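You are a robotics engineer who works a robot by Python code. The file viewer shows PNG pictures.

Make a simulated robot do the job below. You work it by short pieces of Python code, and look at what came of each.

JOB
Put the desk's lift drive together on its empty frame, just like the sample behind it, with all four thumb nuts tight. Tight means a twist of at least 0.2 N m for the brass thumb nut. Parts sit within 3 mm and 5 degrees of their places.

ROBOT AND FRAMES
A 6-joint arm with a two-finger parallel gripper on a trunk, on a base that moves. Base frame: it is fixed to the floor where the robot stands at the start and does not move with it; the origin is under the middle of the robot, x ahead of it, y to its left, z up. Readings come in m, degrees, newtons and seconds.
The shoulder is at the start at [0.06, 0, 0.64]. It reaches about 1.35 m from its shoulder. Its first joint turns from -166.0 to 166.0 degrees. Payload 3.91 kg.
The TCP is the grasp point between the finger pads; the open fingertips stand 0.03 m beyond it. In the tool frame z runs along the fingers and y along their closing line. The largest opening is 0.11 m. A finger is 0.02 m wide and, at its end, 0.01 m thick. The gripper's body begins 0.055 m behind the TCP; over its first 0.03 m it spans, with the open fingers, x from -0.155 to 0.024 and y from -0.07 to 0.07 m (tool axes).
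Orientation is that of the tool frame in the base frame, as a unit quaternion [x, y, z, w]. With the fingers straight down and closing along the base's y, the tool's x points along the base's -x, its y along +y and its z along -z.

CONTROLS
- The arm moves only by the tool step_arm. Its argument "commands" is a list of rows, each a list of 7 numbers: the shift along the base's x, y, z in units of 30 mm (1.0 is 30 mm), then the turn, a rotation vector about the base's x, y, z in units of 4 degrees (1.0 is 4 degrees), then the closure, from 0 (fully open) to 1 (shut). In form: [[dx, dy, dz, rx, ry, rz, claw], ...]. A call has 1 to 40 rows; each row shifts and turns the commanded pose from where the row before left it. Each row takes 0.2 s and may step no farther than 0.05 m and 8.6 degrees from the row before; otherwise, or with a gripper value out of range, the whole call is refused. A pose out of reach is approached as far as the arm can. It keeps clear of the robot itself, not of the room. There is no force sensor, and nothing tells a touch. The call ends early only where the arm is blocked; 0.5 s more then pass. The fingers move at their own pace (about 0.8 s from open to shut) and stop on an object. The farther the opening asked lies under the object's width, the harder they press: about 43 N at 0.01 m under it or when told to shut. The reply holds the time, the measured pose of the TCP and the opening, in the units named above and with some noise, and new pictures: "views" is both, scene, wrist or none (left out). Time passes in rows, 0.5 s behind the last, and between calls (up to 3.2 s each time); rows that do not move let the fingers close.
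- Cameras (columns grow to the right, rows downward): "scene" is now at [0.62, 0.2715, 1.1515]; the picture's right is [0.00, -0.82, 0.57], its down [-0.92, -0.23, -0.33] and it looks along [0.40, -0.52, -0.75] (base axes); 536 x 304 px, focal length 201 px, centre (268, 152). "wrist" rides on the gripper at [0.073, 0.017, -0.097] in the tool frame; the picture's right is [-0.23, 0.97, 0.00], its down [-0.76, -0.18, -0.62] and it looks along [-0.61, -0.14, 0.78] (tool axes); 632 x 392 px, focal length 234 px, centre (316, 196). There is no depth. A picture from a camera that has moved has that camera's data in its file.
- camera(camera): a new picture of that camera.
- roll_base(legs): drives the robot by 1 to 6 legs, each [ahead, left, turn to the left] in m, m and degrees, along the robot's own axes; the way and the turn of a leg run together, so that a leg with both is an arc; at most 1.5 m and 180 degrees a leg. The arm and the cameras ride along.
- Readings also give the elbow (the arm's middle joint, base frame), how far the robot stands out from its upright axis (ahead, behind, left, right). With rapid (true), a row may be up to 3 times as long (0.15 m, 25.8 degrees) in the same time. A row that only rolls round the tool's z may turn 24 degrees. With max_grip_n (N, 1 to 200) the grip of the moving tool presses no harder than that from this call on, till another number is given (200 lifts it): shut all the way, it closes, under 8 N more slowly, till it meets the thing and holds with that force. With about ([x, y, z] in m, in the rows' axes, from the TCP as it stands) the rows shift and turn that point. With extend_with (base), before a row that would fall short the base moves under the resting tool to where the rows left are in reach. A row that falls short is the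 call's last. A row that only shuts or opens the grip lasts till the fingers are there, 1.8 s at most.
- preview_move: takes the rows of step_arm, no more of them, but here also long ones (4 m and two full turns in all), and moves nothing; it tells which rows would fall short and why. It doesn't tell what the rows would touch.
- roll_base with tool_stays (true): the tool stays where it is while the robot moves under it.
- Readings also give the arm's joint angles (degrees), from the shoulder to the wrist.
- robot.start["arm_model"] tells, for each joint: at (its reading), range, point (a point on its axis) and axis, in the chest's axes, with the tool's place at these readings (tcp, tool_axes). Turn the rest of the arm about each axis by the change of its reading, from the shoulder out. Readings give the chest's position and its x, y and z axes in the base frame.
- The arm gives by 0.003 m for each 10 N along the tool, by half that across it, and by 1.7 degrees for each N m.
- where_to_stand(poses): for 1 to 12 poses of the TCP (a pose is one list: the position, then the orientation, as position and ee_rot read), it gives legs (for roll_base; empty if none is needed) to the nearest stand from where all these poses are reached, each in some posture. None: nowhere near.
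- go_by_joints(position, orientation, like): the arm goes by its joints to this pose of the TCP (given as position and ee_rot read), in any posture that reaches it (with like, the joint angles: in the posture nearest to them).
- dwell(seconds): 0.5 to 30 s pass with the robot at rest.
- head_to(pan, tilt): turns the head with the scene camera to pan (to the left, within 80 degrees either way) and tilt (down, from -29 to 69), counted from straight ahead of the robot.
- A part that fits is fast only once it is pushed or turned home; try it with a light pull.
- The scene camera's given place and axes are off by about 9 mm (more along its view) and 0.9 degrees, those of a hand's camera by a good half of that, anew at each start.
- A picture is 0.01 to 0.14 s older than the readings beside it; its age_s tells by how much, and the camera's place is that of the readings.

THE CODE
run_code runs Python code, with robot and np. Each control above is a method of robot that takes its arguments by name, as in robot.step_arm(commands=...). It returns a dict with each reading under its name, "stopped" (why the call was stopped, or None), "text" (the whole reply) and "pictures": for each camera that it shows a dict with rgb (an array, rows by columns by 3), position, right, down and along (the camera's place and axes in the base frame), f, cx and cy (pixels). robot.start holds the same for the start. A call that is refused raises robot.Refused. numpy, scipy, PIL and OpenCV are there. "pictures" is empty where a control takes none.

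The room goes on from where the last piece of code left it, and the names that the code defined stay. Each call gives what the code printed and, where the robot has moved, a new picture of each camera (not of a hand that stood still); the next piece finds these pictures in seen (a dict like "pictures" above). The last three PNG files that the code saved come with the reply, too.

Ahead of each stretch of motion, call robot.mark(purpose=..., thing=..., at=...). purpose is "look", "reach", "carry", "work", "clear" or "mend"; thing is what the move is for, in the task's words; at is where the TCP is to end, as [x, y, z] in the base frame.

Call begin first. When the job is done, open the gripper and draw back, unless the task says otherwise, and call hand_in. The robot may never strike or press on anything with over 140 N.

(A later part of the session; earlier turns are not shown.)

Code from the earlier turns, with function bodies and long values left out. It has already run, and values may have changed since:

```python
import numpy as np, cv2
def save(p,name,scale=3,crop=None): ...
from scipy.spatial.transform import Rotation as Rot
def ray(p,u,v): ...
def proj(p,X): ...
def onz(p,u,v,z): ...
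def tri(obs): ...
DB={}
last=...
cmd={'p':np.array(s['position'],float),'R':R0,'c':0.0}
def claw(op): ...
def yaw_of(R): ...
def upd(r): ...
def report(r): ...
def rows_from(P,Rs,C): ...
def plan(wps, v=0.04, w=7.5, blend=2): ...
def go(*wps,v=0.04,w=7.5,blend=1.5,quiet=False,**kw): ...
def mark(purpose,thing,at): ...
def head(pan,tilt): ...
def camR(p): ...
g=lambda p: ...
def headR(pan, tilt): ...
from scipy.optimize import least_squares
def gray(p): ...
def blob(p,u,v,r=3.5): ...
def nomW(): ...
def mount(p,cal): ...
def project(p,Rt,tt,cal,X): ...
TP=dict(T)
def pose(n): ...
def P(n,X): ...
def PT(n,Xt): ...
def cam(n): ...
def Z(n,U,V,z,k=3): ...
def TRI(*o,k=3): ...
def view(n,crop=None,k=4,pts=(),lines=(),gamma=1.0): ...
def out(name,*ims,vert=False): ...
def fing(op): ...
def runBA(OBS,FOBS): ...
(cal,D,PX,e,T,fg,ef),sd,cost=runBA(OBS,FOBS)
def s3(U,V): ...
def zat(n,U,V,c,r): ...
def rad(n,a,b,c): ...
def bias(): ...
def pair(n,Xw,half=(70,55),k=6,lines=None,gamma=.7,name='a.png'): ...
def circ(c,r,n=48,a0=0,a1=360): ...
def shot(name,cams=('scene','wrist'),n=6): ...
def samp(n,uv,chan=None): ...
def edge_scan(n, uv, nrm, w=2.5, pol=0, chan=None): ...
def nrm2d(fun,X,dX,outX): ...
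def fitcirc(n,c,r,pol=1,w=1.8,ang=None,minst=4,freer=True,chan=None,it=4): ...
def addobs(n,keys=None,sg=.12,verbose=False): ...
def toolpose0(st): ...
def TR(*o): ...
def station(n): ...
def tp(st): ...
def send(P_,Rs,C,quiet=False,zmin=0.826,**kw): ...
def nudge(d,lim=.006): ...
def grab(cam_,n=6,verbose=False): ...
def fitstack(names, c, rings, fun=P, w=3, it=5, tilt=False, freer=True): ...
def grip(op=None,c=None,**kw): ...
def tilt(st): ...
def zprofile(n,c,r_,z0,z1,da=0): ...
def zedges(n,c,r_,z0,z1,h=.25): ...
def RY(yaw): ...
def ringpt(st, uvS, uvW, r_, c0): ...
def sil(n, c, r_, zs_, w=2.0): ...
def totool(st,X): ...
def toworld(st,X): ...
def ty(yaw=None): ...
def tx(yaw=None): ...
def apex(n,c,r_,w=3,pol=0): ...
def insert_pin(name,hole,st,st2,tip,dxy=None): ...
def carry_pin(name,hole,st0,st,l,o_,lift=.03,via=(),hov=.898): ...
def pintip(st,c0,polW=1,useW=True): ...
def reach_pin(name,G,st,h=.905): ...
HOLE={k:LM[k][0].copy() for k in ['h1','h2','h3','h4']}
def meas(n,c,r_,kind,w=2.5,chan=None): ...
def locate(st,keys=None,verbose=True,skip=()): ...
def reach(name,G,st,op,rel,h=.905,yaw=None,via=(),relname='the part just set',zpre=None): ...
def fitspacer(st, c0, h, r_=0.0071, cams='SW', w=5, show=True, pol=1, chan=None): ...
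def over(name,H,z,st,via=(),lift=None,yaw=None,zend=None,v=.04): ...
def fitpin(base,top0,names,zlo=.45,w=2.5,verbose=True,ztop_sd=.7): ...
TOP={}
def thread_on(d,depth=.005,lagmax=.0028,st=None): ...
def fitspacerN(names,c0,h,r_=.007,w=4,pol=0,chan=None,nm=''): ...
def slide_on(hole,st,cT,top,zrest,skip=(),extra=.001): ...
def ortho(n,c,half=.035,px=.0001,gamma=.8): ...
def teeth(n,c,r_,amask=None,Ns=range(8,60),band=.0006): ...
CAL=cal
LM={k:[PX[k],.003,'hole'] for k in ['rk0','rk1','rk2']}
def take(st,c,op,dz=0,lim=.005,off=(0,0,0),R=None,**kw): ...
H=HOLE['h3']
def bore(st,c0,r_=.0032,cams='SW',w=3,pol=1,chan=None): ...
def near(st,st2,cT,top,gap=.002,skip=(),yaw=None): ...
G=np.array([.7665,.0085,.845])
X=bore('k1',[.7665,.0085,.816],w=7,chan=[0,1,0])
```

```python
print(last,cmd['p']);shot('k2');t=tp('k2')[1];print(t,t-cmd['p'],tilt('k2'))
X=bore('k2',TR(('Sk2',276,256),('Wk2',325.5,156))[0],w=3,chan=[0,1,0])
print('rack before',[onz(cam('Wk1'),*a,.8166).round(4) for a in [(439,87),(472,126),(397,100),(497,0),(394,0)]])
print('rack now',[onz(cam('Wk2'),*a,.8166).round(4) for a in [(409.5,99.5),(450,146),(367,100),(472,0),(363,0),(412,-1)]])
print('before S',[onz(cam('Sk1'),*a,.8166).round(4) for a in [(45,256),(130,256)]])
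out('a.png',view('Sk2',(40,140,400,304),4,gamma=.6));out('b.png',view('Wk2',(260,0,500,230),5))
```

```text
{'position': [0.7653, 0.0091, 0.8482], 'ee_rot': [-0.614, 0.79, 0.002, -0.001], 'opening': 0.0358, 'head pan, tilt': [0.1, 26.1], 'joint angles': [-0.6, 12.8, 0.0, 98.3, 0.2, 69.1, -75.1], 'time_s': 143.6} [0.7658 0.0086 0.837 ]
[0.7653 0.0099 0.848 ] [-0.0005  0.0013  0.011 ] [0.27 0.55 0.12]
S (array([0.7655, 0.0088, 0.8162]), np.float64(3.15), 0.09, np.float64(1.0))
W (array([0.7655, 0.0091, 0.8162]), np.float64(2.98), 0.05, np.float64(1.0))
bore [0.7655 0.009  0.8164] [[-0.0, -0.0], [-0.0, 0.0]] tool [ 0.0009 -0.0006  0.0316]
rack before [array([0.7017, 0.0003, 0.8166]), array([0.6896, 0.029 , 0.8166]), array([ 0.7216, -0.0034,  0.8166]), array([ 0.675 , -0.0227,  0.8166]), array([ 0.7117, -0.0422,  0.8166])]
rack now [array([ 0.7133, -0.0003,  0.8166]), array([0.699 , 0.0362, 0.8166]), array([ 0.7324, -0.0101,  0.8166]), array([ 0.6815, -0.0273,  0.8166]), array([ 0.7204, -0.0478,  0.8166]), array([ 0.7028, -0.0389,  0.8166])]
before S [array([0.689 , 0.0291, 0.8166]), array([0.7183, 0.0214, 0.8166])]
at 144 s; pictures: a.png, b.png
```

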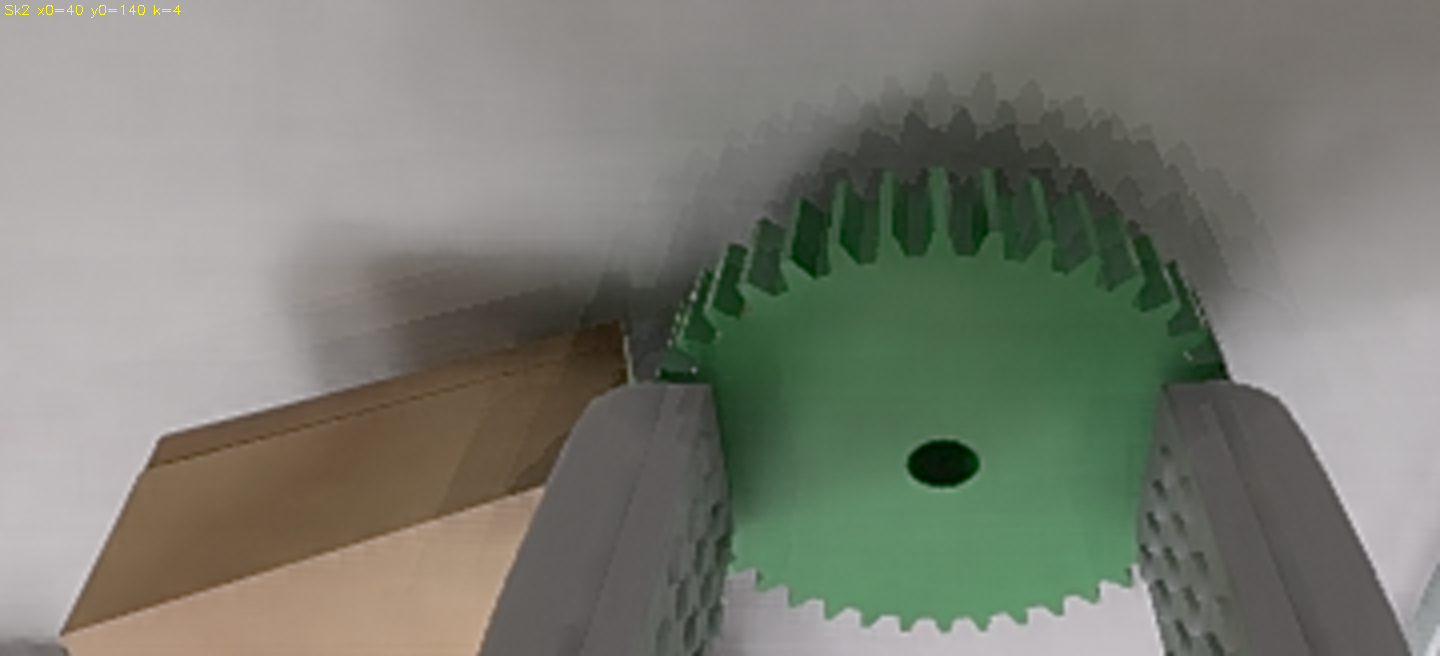

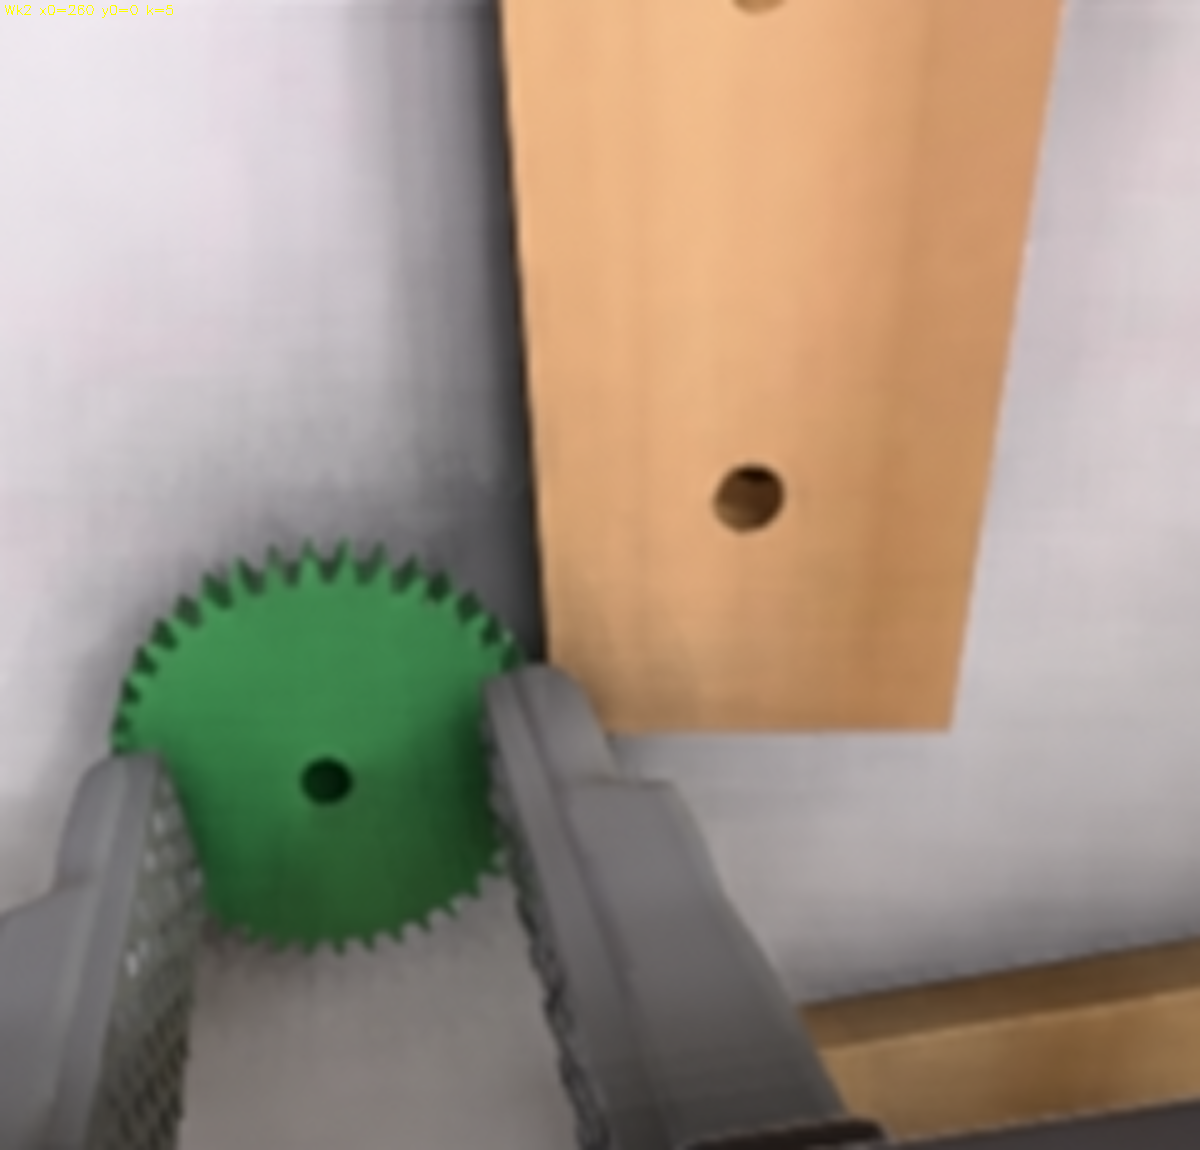

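```python
mark('mend','the rack, let settle flat',[.7655,.009,.866])
go(dict(p=cmd['p']+[0,0,.009],v=.004),dict(p=cmd['p']+[0,0,.016],v=.002),dict(p=cmd['p']+[0,0,.027],v=.006),blend=1)
shot('k3');t=tp('k3')[1];print(t,t-cmd['p'],tilt('k3'))
out('a.png',view('Sk3',None,3,gamma=.6));out('b.png',view('Wk3',(240,0,520,230),4))
```

```text
t 145.8 pos [0.7665, 0.0079, 0.8644] err mm [ 0.7 -0.7  0.4] rot err [-0.1   0.14  0.27] yaw 75.9 open 0.0355 J [-0.8, 12.2, 0.0, 97.2, -0.1, 70.3, -75.1] stopped None
[0.7663 0.0091 0.8645] [0.0005 0.0005 0.0005] [-0.06  0.15  0.29]
at 146 s; pictures: scene, wrist, a.png, b.png
```

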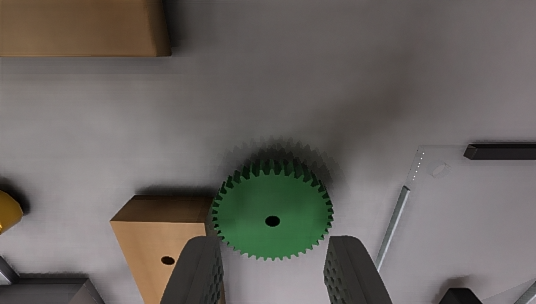

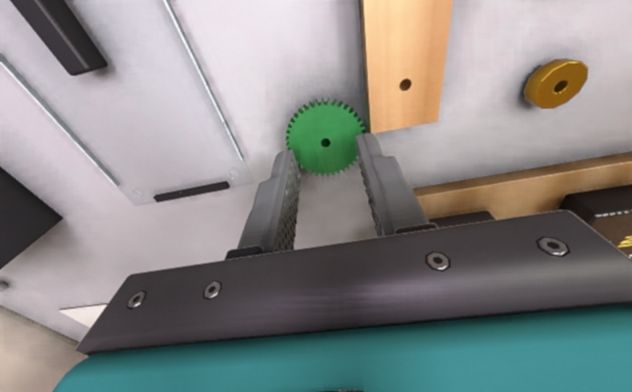

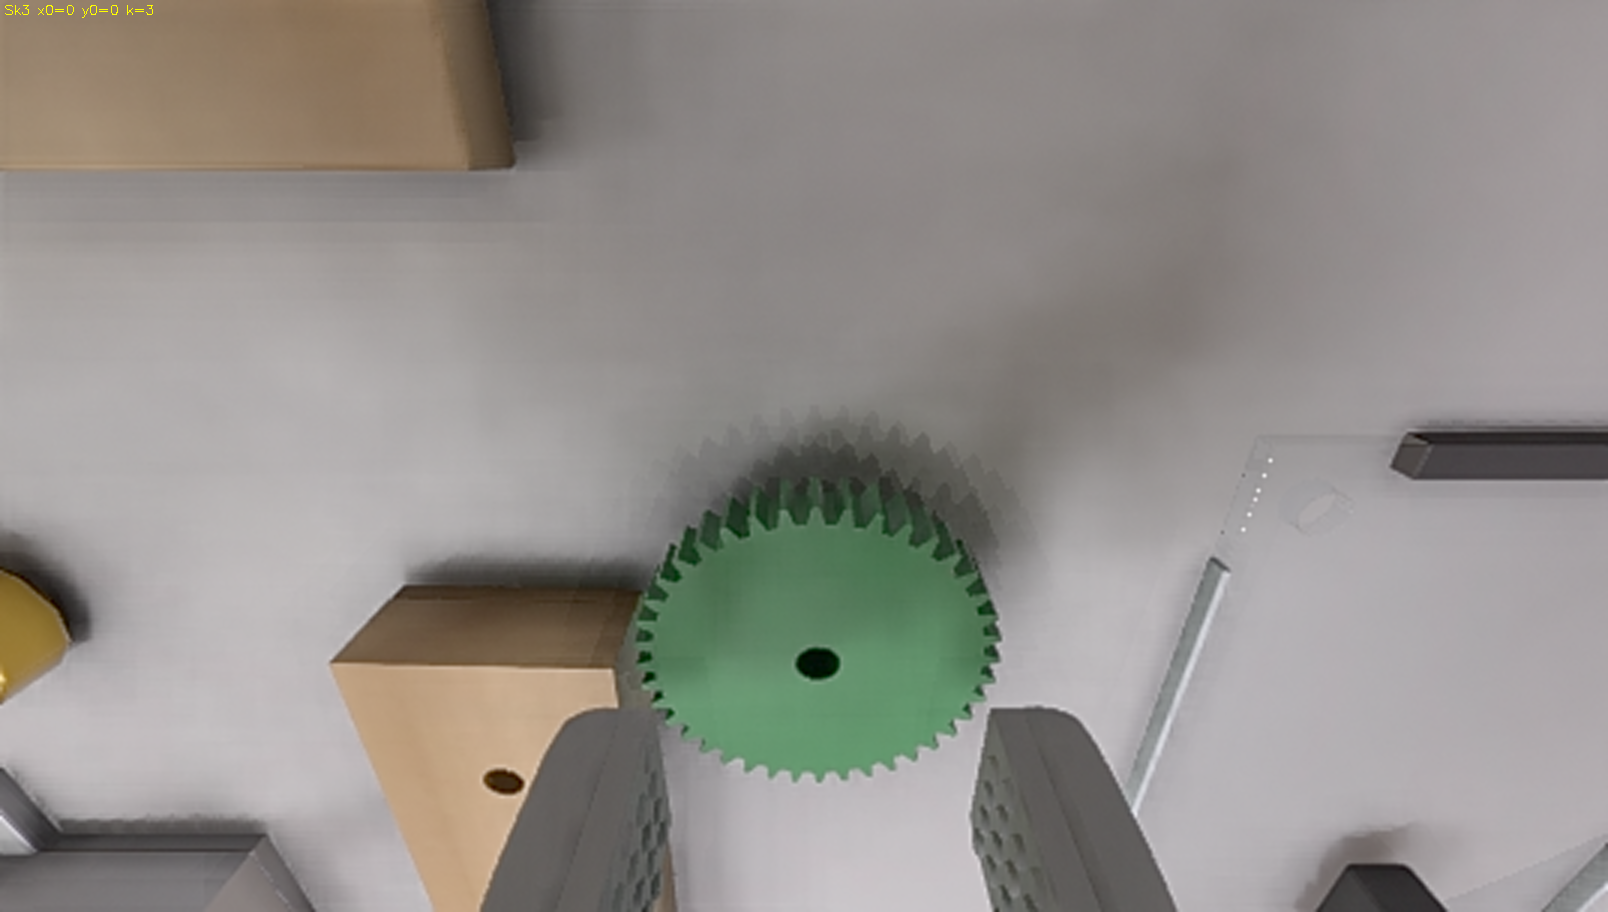

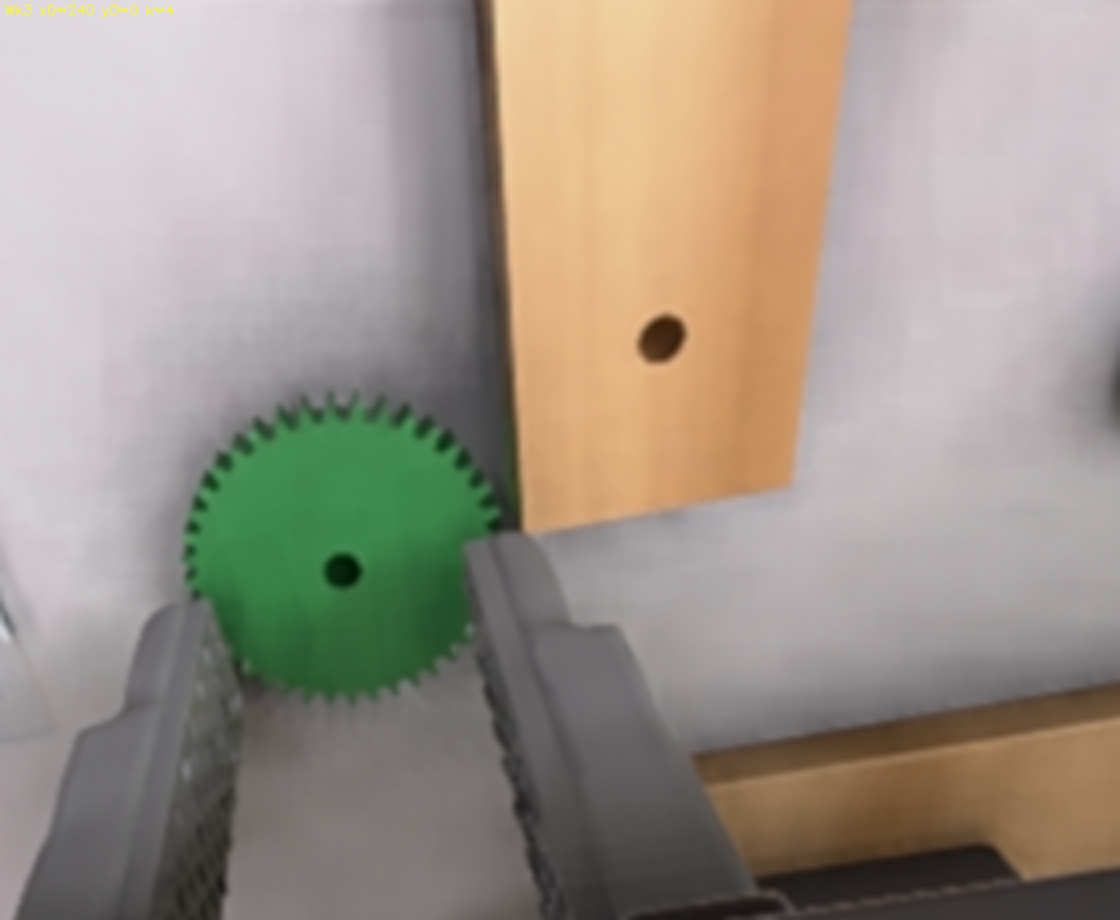

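```python
X=bore('k3',[.7657,.009,.816],w=4,chan=[0,1,0])
print('rack corner',onz(cam('Wk3'),240+523/4,535/4,.8166),'hole',onz(cam('Wk3'),240+662/4,338/4,.8166))
for k in ['rk0','rk1','rk2']: LM.pop(k)
d=np.r_[X[:2],X[2]+.029]-tp('k3')[1];print(d);p=nudge(d)
mark('mend','the green gear, gripped anew clear of the rack',[X[0],X[1],.840])
go(dict(p=p+[0,0,.012],yaw=35,op=.066,v=.02),dict(p=p,v=.008))
shot('k4');X=bore('k4',X,w=6,chan=[0,1,0])
pair('k4',X,half=(120,80),k=3.6,lines=[circ(X,.0033),circ(X,.02625)])
```

```text
S (array([0.7659, 0.0077, 0.816 ]), np.float64(3.12), 0.06, np.float64(1.0))
W (array([0.766 , 0.0077, 0.816 ]), np.float64(2.92), 0.05, np.float64(1.0))
bore [0.7659 0.0077 0.816 ] [[0.1, 0.0], [0.0, -0.0]] tool [0.0014 0.0002 0.0484]
rack corner [0.7379 0.0149 0.8166] hole [ 0.7114 -0.0036  0.8166]
[-0.0004 -0.0014 -0.0194]
t 148.1 pos [0.7645, 0.0061, 0.8454] err mm [-0.9 -1.1  0.8] rot err [-0.03  0.25  0.28] yaw 35.3 open 0.0657 J [-0.5, 12.5, 0.0, 98.7, -0.1, 68.5, -34.8] stopped None
wrist [0.01  0.008 0.017 0.009 0.044 0.022 0.   ] [1, 2, 3, 5, 6] [[0.6933, -0.0208, 0.9432], [0.6933, -0.0208, 0.9432]]
S (array([0.765 , 0.0073, 0.816 ]), np.float64(3.14), 0.08, np.float64(1.0))
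W (array([0.7657, 0.0078, 0.816 ]), np.float64(2.94), 0.03, np.float64(1.0))
bore [0.7655 0.0077 0.8165] [[-0.1, -0.0], [-0.0, 0.0]] tool [-0.0019  0.0003  0.0296]
at 148 s; pictures: scene, wrist, a.png
```

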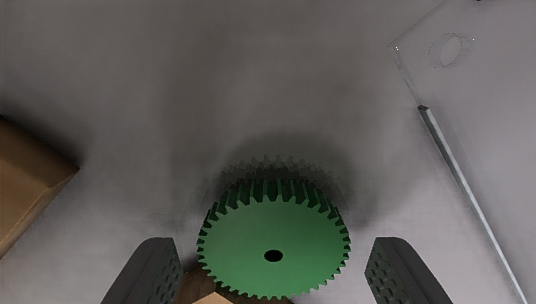

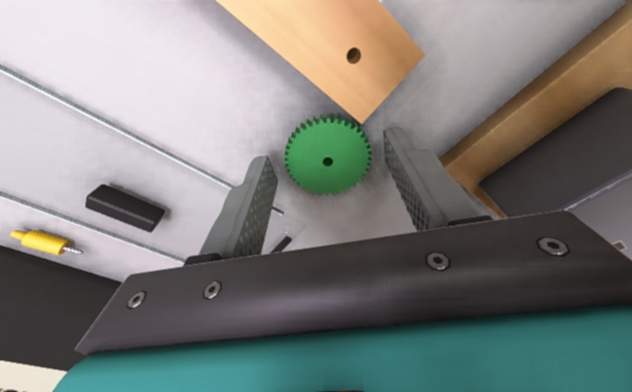

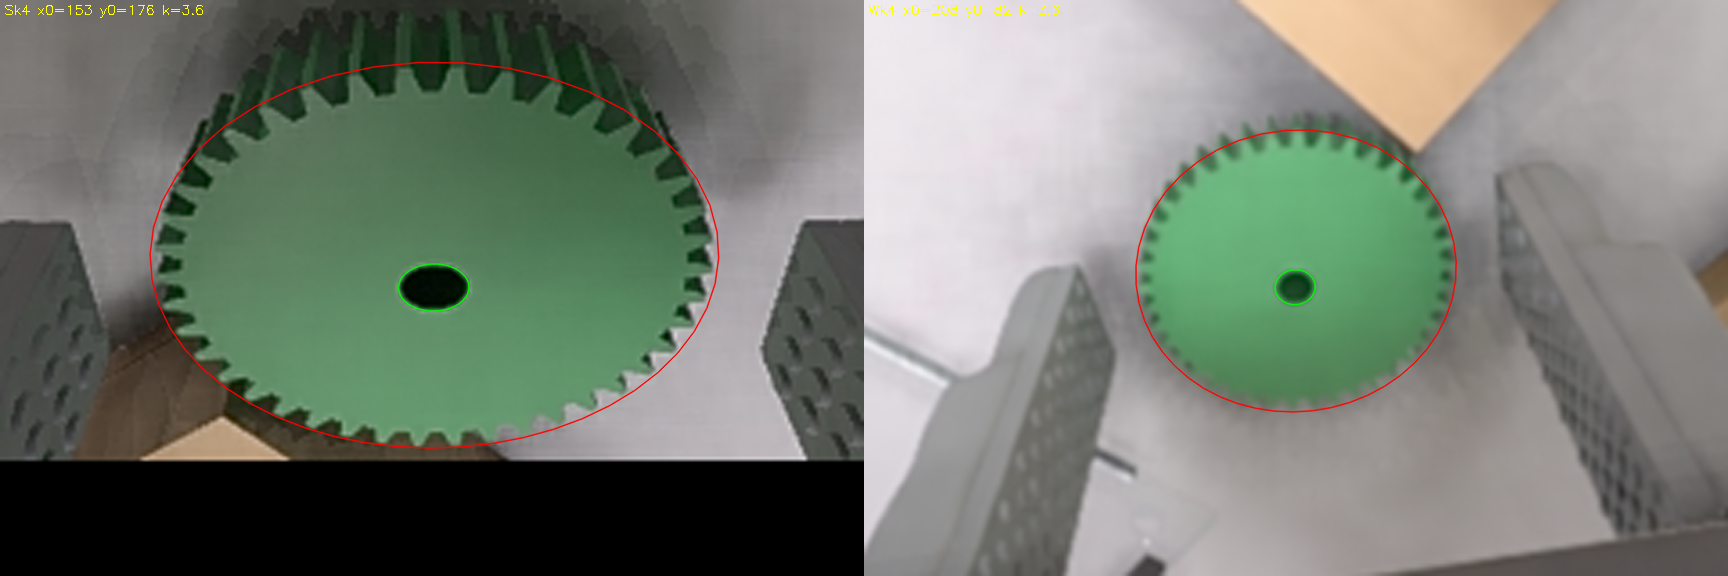

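```python
print('rack corner in tool',totool('k4',[.7379,.0149,.8166]))
take('k4',X,.047,dz=-.0053)
H=HOLE['h2'];over('the green gear',H,.912,'k5',zend=.875,lift=.924);locate('k5')
ims=[view('Sk5',(190,60,370,304),4,gamma=.7,lines=[P('Sk5',L) for L in [circ(H,.007),circ(TOP['h1'],.00235),circ(HOLE['h1'],.007)]]),view('Wk5',(250,0,410,244),4,lines=[P('Wk5',L) for L in [circ(TOP['h3'],.00235),circ(HOLE['h3']+[0,0,.027],.0281)]])]
out('a.png',*ims)
X=bore('k5',toworld('k5',[0,0,.0242]),w=6,chan=[0,1,0])
```

```text
rack corner in tool [0.0164 0.0221 0.0294]
opening 0.0468
t 152.3 pos [0.5496, -0.1137, 0.9106] err mm [ 1.1 -1.1 -0.6] rot err [-0.22  0.48  0.18] yaw 75.8 open 0.0468 J [13.0, -8.1, 0.0, 115.0, -0.3, 73.0, -88.7] stopped None
wrist [0.063 0.027 0.059 0.013 0.056 0.087 0.   ] [1, 2, 3, 4, 6] [[0.5146, -0.1784, 1.0078], [0.5146, -0.1784, 1.0078]]
locate k5 shift [-0.18  0.11  0.3   0.19  0.05  0.1 ] {'WpostFL': [0.5, -0.0], 'WpostBL': [-0.2, 0.1]} pos [ 0.5491 -0.113   0.9115] bias [ 0.6 -0.4  0.3]
S (array([ 0.5488, -0.1136,  0.8873]), np.float64(3.17), 0.11, np.float64(1.0))
W (array([ 0.5489, -0.1135,  0.8873]), np.float64(2.98), 0.04, np.float64(1.0))
bore [ 0.5489 -0.1135  0.8874] [[0.1, 0.0], [0.1, -0.0]] tool [0.0005 0.0001 0.0241]
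at 152 s; pictures: scene, wrist, a.png
```

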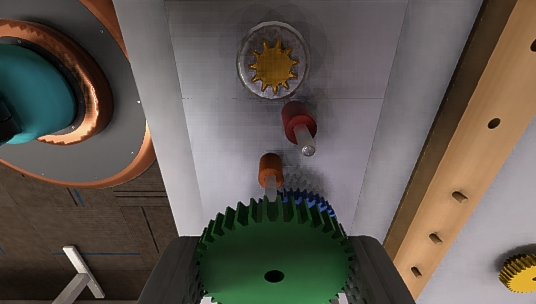

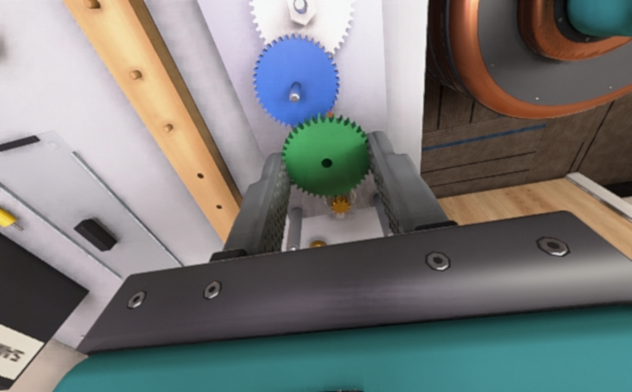

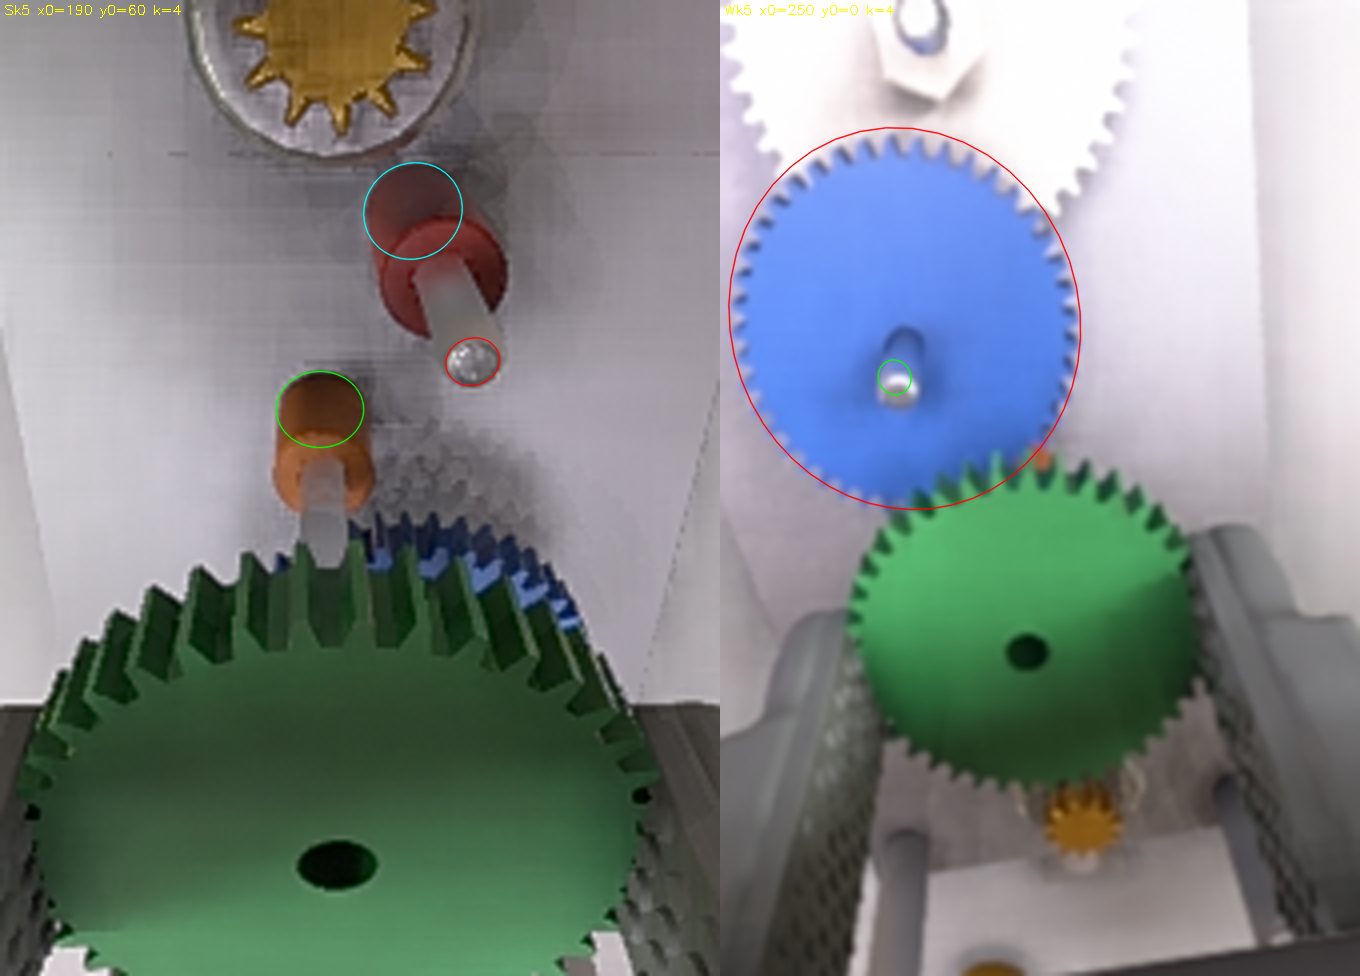

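```python
def meas(n,c,r_,kind,w=2.5,chan=None):
    o=cam(n)['position']
    if (np.asarray(c)-o)@cam(n)['along']<0.015: return None
    a0=np.degrees(np.arctan2(o[1]-c[1],o[0]-c[0]))
    if kind=='hole':
        f_=fitcirc(n,c,r_,pol=1,w=w,it=5,chan=chan);ok=f_ and f_['frac']>.8 and f_['rms']<.2 and abs(f_['r']-r_)<.0006
    else:
        if np.hypot(*(o-c)[:2])<2*r_+.01: return None
        f_=fitcirc(n,c,r_,pol=1,w=w,it=5,ang=a0+np.arange(-75,76,7.5),freer=False,chan=[0,0,1] if kind=='cbase' else chan,minst=3);ok=f_ and f_['frac']>.8 and f_['rms']<.2
    return f_ if ok and np.linalg.norm(f_['c']-c)<.004 else None
for k in ['h1','h2']:
    v_=[(n,meas(n,HOLE[k],.007,'cbase')) for n in ['Se2','Se2n','Sg2','Sg3','Sg4','Sk5'] if not(k=='h2' and n[1]=='e')]
    print(k,[(n,((f_['c']-HOLE[k])*1000)[:2].round(2)) for n,f_ in v_ if f_])
    cs=[f_['c'] for n,f_ in v_ if f_ and n not in('Sg4','Sk5')]
    if cs: LM['sp'+k[1]]=[np.mean(cs,0),.007,'cbase']
locate('k5');X=bore('k5',toworld('k5',[0.0005,0,.0241]),w=3,chan=[0,1,0])
cT=totool('k5',X)+[0,0,.017];top=TOP['h2']+[.0002,.0003,0]
d=near('k5','k6',cT,top)
l,o_,r_=sil('Sk6',HOLE['h2'],.003,np.arange(.838,.848,.001),2.5);print('pin2 lateral',(o_*1000).round(2))
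ok=thread_on(d,st='k6')
if ok:
    z0=cmd['p'][2]-(top[2]-.005-(.8146+.027))
    xy=cmd['p'][:2].copy()
    go(dict(p=[*xy,z0+.002],v=.012),dict(p=[*xy,z0-.0035],v=.003),blend=1)
    shot('k7');locate('k7');print('bottom above plate',(toworld('k7',cT)-H)*1000)
    out('a.png',view('Sk7',(170,100,380,304),4,gamma=.7),view('Wk7',(240,10,420,224),4))
```

```text
h1 [('Se2', array([0.04, 0.21])), ('Se2n', array([-0.01,  0.13])), ('Sk5', array([ 0.36, -0.03]))]
h2 [('Sk5', array([ 0.44, -0.12]))]
locate k5 shift [-0.42  0.25  0.22  0.26  0.12  0.  ] {'Ssp1': [-0.2, -0.0], 'WpostFL': [0.2, 0.0], 'WpostBL': [-0.5, 0.1]} pos [ 0.5489 -0.1128  0.9115] bias [ 0.3 -0.2  0.3]
S (array([ 0.5486, -0.1133,  0.8874]), np.float64(3.16), 0.11, np.float64(1.0))
W (array([ 0.5487, -0.1134,  0.8874]), np.float64(2.98), 0.04, np.float64(1.0))
bore [ 0.5486 -0.1133  0.8874] [[0.1, 0.0], [0.1, -0.0]] tool [0.0005 0.0001 0.0241]
wrist [0.086 0.093 0.052 0.09  0.04  0.03  0.   ] [2, 4, 5, 6] [[0.5128, -0.176, 1.0043], [0.5128, -0.176, 1.0043]]
locate k6 shift [ 0.08 -0.19 -0.1  -0.09  0.06 -0.4 ] {'Ssp1': [-0.1, -0.0], 'WpostFL': [-0.0, 0.2], 'WpostBL': [-0.5, -0.2]} pos [ 0.5472 -0.1112  0.9075] bias [-0.9  0.5  1.5]
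offset mm [ 1.23 -0.73 -3.18]
pin2 lateral [ 0.21  0.23   nan  0.06  0.38 -0.    0.27   nan  0.09 -0.36 -0.39]
lag mm -0.7
t 155.4 pos [0.5479, -0.1126, 0.878] err mm [-1.4 -0.2  0.2] rot err [-0.06  0.46  0.18] yaw 75.8 open 0.0468 J [12.9, -7.4, 0.0, 117.9, -0.2, 69.4, -88.6] stopped None
wrist [0.05  0.006 0.061 0.056 0.014 0.018 0.   ] [1, 4, 5, 6] [[0.5132, -0.1777, 0.9756], [0.5132, -0.1777, 0.9756]]
locate k7 shift [-0.24 -0.17  0.11 -0.03 -0.04  0.17] {'WpostFL': [0.4, -0.2], 'WpostBL': [-0.3, 0.2]} pos [ 0.5479 -0.1124  0.8787] bias [-1.5  0.   0.9]
bottom above plate [-0.3437 -0.1374 22.972 ]
at 155 s; pictures: scene, wrist, a.png
```

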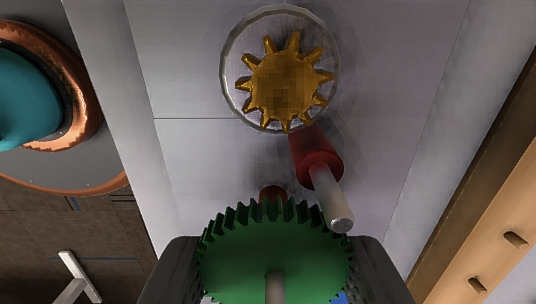

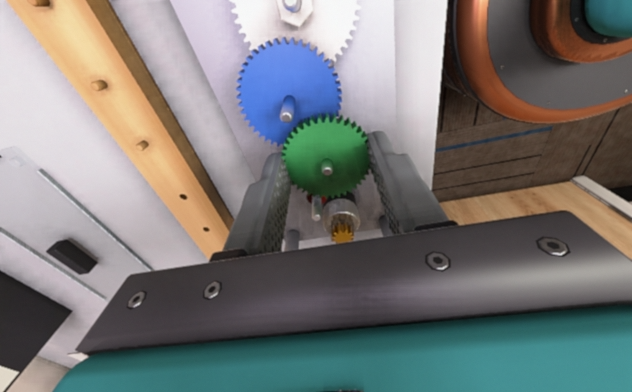

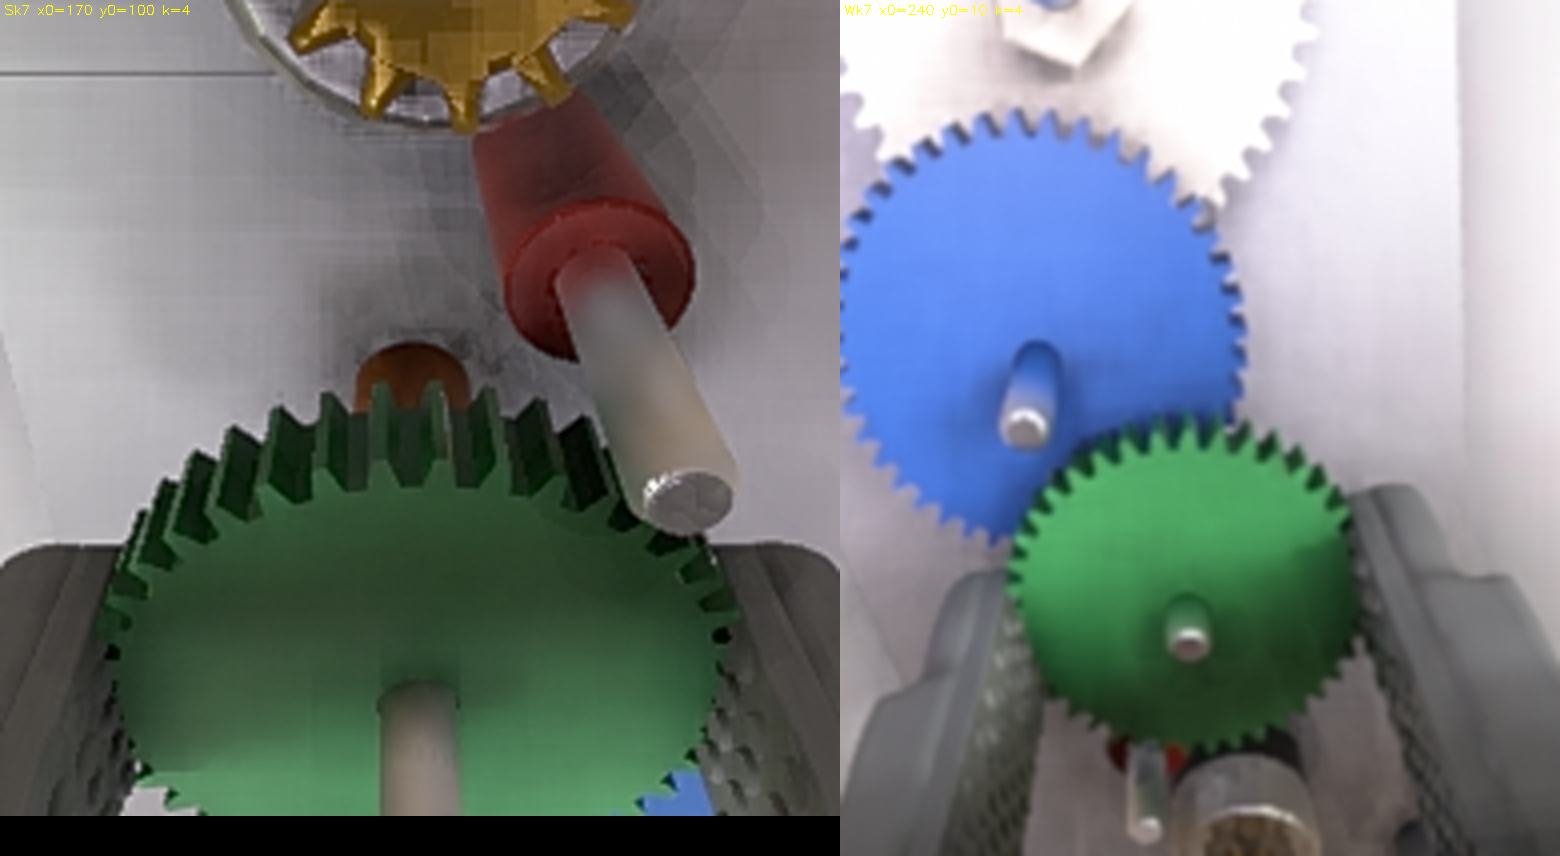

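```python
go(dict(p=cmd['p']+[0,0,-.0055],v=.003),blend=1)
shot('k8');locate('k8');e_=(toworld('k8',cT)-H)*1000;print('bottom above plate',e_)
t1=fitpin(HOLE['h1'],TOP['h1'],['Sk5','Sk6','Sk7','Sk8','Wk7','Wk8'],ztop_sd=.3,zlo=.68)
if abs(e_[2]-19)<1.2:
    G=np.array([.7507,-.2884,.845])
    reach('the yellow gear',G,'y1',.062,.06,h=.915,relname='the green gear',via=[[.63,-.18,.915]],zpre=.88)
    X=bore('y1',[.7507,-.2884,.816],w=7,chan=[1,0,0])
    pair('y1',X,half=(110,70),k=4,lines=[circ(X,.0033),circ(X,.0231)])
```

```text
t 156.2 pos [0.5488, -0.1117, 0.8762] err mm [-0.5  0.7  3.9] rot err [-0.15  0.39  0.18] yaw 75.8 open 0.0468 J [12.8, -7.2, 0.0, 118.1, -0.2, 68.9, -88.5] stopped None
wrist [0.007 0.049 0.008 0.015 0.007 0.008 0.   ] [2, 4, 5, 6] [[0.5143, -0.1775, 0.9717], [0.5143, -0.1775, 0.9717]]
locate k8 shift [-0.17 -0.3  -0.02 -0.13 -0.06  0.14] {'WpostFL': [0.3, -0.3], 'WpostBL': [-0.3, 0.1]} pos [ 0.549  -0.1119  0.8755] bias [-0.4  0.5  3.2]
bottom above plate [ 0.7934  0.293  19.7545]
pin top [ 0.5683 -0.0847  0.8634] lean mm [-0.4   0.02 48.75] rms 0.60
t 159.6 pos [0.7495, -0.287, 0.8434] err mm [-2.2  0.4 -0.6] rot err [0.15 0.19 0.02] yaw 75.6 open 0.0619 J [22.7, 16.5, 0.0, 93.3, 0.0, 69.8, -98.4] stopped None
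locate y1 shift [0. 0. 0. 0. 0. 0.] {} pos [ 0.7503 -0.2874  0.8442] bias [-1.4  0.   0.2]
S (array([ 0.7503, -0.2874,  0.816 ]), np.float64(3.18), 0.06, np.float64(1.0))
W (array([ 0.7503, -0.2876,  0.816 ]), np.float64(2.99), 0.04, np.float64(1.0))
bore [ 0.7503 -0.2875  0.8159] [[0.1, 0.0], [0.1, -0.0]] tool [ 0.0001 -0.      0.0283]
at 160 s; pictures: scene, wrist, a.png
```

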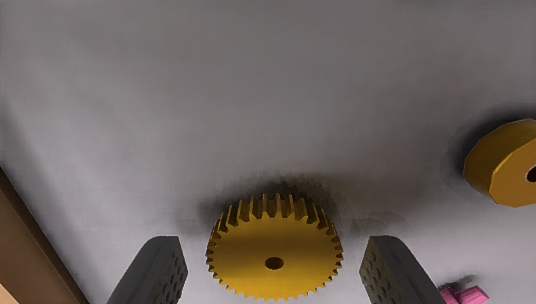

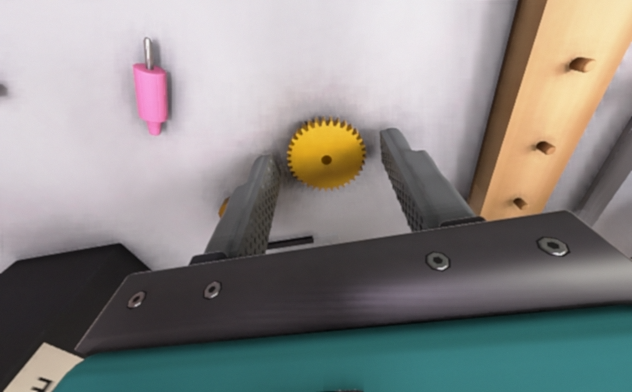

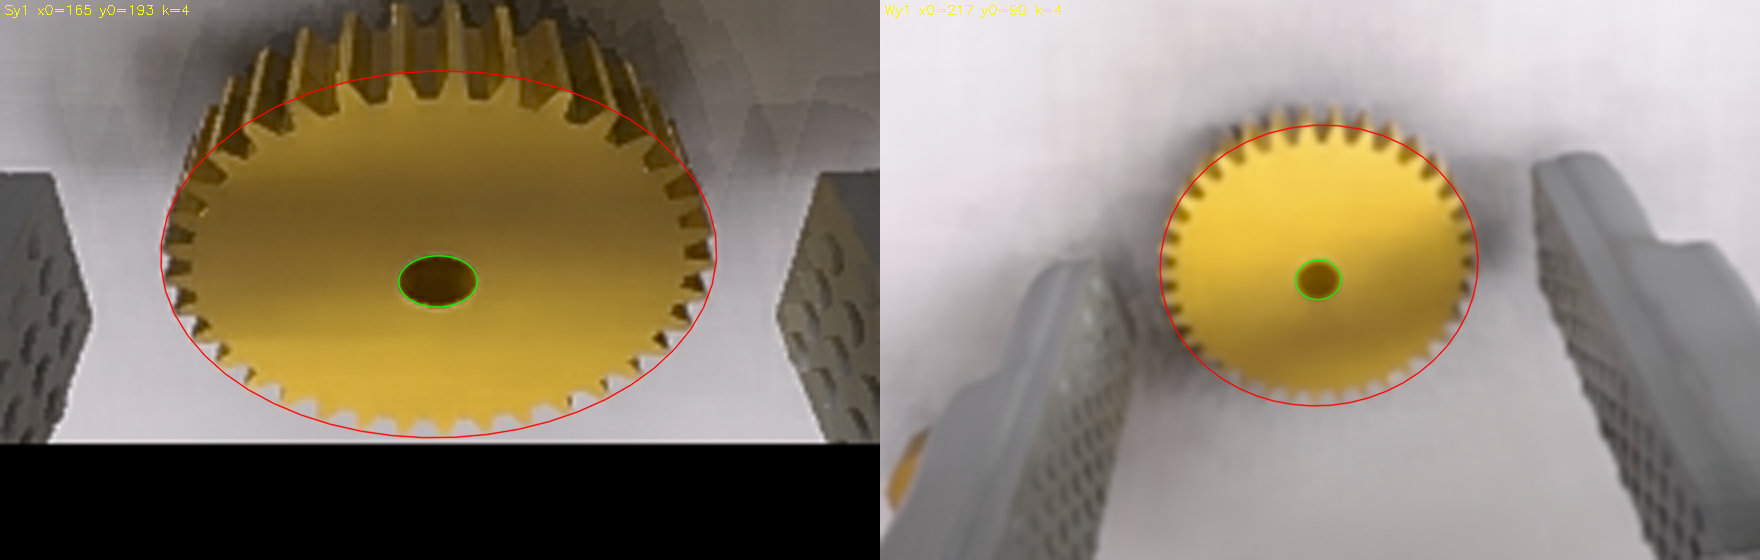

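```python
take('y1',X,.0408,dz=-.004)
H=HOLE['h1'];over('the yellow gear',H,.912,'y2',zend=.884,lift=.92);locate('y2')
ims=[view('Sy2',(60,0,470,304),2.6,gamma=.7,lines=[P('Sy2',L) for L in [circ(H,.007),circ(PX['postFL'],.006),circ(PX['postBL'],.006)]]),view('Wy2',(250,0,410,200),4,lines=[P('Wy2',L) for L in [circ(TOP['h2'],.00235),circ(HOLE['h2']+[0,0,.036],.02625),circ(TOP['h3'],.00235)]])]
out('a.png',*ims)
X=bore('y2',toworld('y2',[0,0,.0242]),w=6,chan=[1,0,0])
```

```text
opening 0.0411
t 163.8 pos [0.5696, -0.0849, 0.9122] err mm [ 0.3 -0.4  1. ] rot err [0.01 0.37 0.18] yaw 75.8 open 0.0411 J [9.5, -6.7, 0.0, 113.7, 0.0, 73.0, -85.3] stopped None
locate y2 shift [0. 0. 0. 0. 0. 0.] {} pos [ 0.569  -0.085   0.9127] bias [-0.3 -0.5  1.5]
S (array([ 0.569 , -0.0844,  0.8885]), np.float64(3.1), 0.12, np.float64(1.0))
W (array([ 0.5688, -0.0853,  0.8885]), np.float64(2.96), 0.04, np.float64(1.0))
bore [ 0.5689 -0.085   0.888 ] [[0.1, 0.0], [0.0, -0.0]] tool [0.0001 0.0001 0.0246]
at 164 s; pictures: scene, wrist, a.png
```

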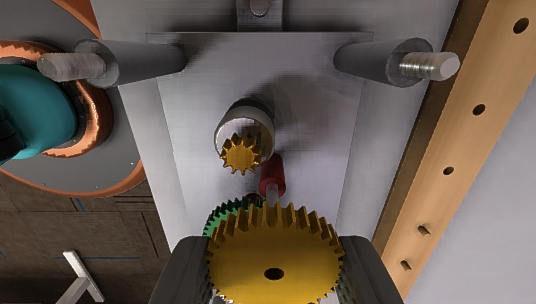

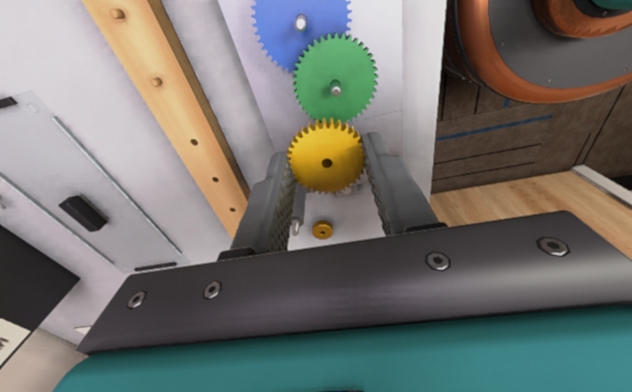

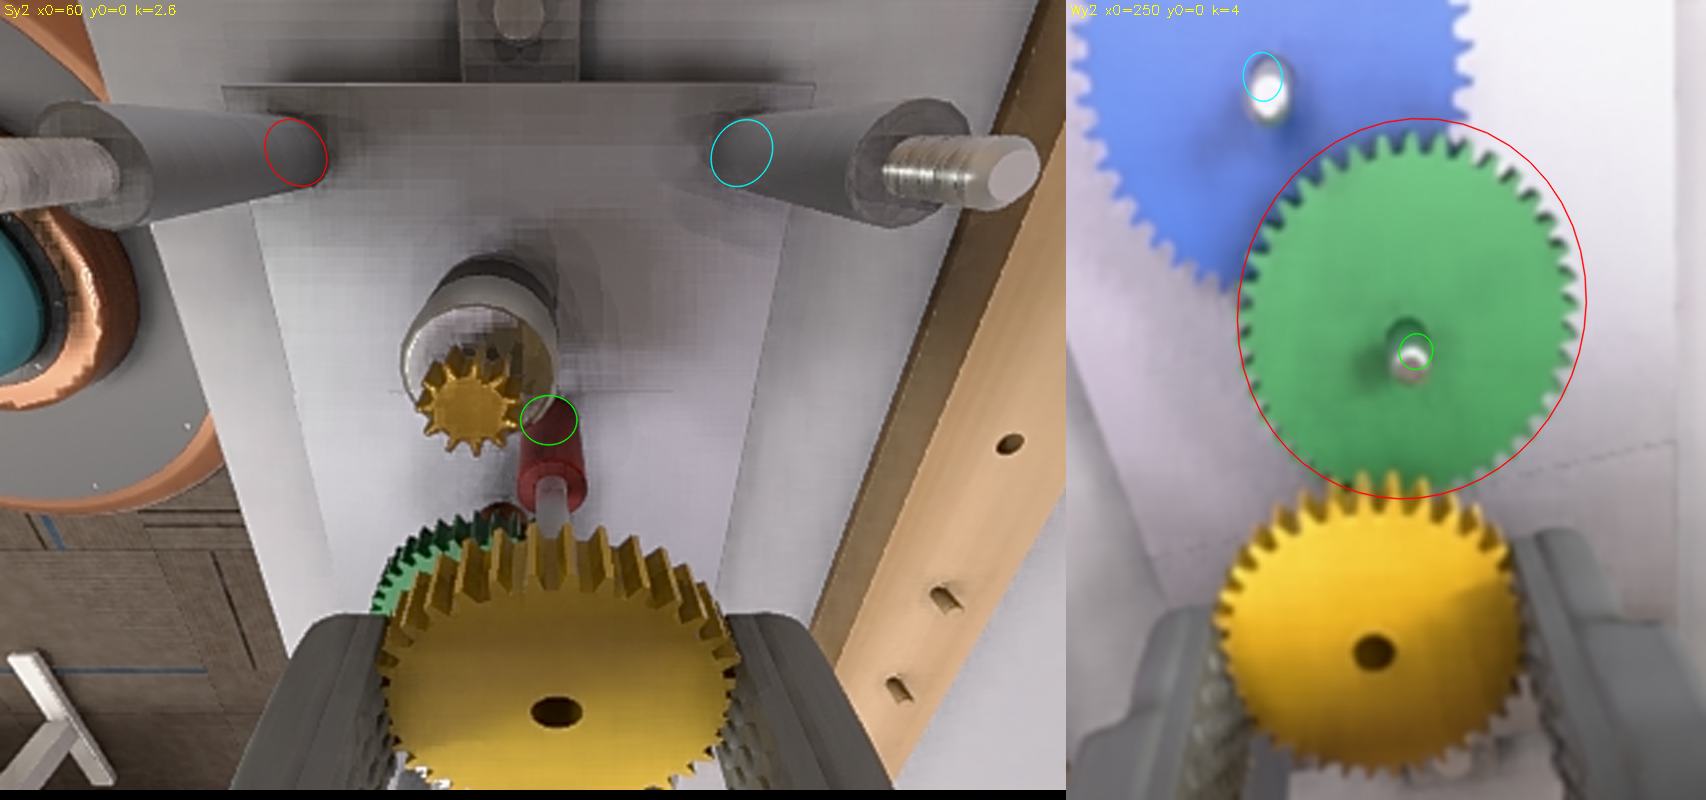

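```python
POSTS=['postFL','postBL','postFR','postBR']
def postobs(n,k,zs_=np.arange(.824,.859,.004),w=3):
    c=PX[k];o=cam(n)['position']
    if np.hypot(*(o-c)[:2])<.022 or (c+[0,0,.04]-o)@cam(n)['along']<.015: return []
    d=c[:2]-o[:2];dist=np.linalg.norm(d);d/=dist;l=np.array([-d[1],d[0],0]);rr=.006/np.sqrt(1-(.006/dist)**2)
    l_,o_,r_=sil(n,c,rr,zs_,w);ok=np.isfinite(o_)&(np.abs(r_-rr)<.0005)
    if ok.sum()<4: return []
    ok&=np.abs(o_-np.median(o_[ok]))<.0004
    if ok.sum()<4: return []
    res=[]
    for z,oo in zip(zs_[ok],o_[ok]):
        X=np.r_[c[:2],z];uv,nn=nrm2d(lambda X:P(n,X),(X+l*oo)[None],np.array([[0,0,1.]]),l[None]);res.append((n,k,X,uv[0],nn[0],.35*np.sqrt(ok.sum()/1.5)))
    return res
def locate(st,keys=None,verbose=True,skip=()):
    R0_,t0=toolpose0(st);TP[st]=(R0_,t0)
    for it in range(2):
        obs=[];lo=[]
        for n in ['S'+st,'W'+st]:
            for k in (LM if keys is None else keys):
                if k in skip or (n[0],k) in skip: continue
                c,r_,kind=LM[k][:3];f_=meas(n,c,r_,kind,w=3 if it==0 else 2)
                if f_ and np.linalg.norm(f_['c']-c)<(.003 if it==0 else .0012): obs.append((k,n,*f_['uv'],.25 if kind=='hole' else .35))
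            for k in POSTS:
                if k not in skip: lo+=postobs(n,k,w=4 if it==0 else 2.5)
        def f(x):
            R=Rot.from_rotvec(x[3:]*1e-3).as_matrix()@R0_;t=t0+x[:3]*1e-3
            return np.r_[np.ravel([(project(DB[n],R,t,CAL,LM[k][0])-[u,v])/sg for k,n,u,v,sg in obs]),[(project(DB[n],R,t,CAL,X)-uv)@nn/sg for n,k,X,uv,nn,sg in lo],x/[.5,.5,.5,1.2,1.2,1.2]]
        s_=least_squares(f,np.zeros(6),loss='soft_l1');x=s_.x
        TP[st]=(Rot.from_rotvec(x[3:]*1e-3).as_matrix()@R0_,t0+x[:3]*1e-3)
    if verbose:
        rl=s_.fun[2*len(obs):-6];pl={}
        for (n,k,_,_,_,sg),e_ in zip(lo,rl): pl.setdefault(n[0]+k[4:],[]).append(e_*sg)
        print('locate',st,'shift',x.round(2),{n[0]+k:(e_*sg).round(1).tolist() for (k,n,_,_,sg),e_ in zip(obs,s_.fun[:2*len(obs)].reshape(-1,2))},{k:round(float(np.mean(v)),2) for k,v in pl.items()},'pos',TP[st][1],'bias',((TP[st][1]-DB['W'+st]['cmd'])*1000).round(1))
    return TP[st]
for st in ['d2','d2n','s2','m5','f2']:
    print(st,[(n[0]+k[4:],round(float(np.mean([(P(n,X)-uv)@nn for _,_,X,uv,nn,_ in o])),2)) for n in ['S'+st,'W'+st] for k in POSTS for o in [postobs(n,k)] if o])
locate('y2');X=bore('y2',toworld('y2',[0,0,.0246]),w=3,chan=[1,0,0])
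l,o_,r_=sil('Sy2',HOLE['h1'],.003,np.arange(.846,.853,.001),2.5);print('pin1 lateral',l,(o_*1000).round(2))
print('motor band',fitstack(['Sy2'],[.563,-.056,.8188],[(0,.01385,1,1,45)],w=2.5,freer=False),fitstack(['Sd2'],[.563,-.056,.8188],[(0,.01385,1,1,45)],w=2.5,freer=False))
```

```text
d2 [('SFL', 0.0), ('WFL', -0.23)]
d2n [('SFL', -0.09), ('SBL', -0.77), ('WFL', -0.08)]
s2 [('SFL', 0.0), ('WFL', -0.19)]
m5 [('SFL', -1.13), ('SBL', 0.24)]
f2 [('WFR', 0.23), ('WBR', -0.54)]
locate y2 shift [-0.15  0.07  0.01 -0.09  0.1  -0.67] {} {'SFL': -0.19, 'SBL': -0.18} pos [ 0.5689 -0.0849  0.9127] bias [-0.4 -0.4  1.5]
S (array([ 0.5687, -0.0849,  0.8881]), np.float64(3.14), 0.12, np.float64(1.0))
W (array([ 0.5687, -0.085 ,  0.8881]), np.float64(2.97), 0.04, np.float64(1.0))
bore [ 0.5687 -0.085   0.888 ] [[0.1, 0.0], [0.0, -0.0]] tool [0.0001 0.0001 0.0246]
pin1 lateral [ 0.9746 -0.2241  0.    ] [-0.03 -0.02 -0.02  0.07  0.17   nan  0.2   0.46]
motor band (array([ 0.5641, -0.0534,  0.8295]), np.float64(4.044819063731153e-09), np.float64(0.10708775711093778)) (array([ 0.5639, -0.0537,  0.8282]), np.float64(-4.583549253456549e-09), np.float64(0.14963022509187324))
at 164 s; pictures: none, as the robot has not moved
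```

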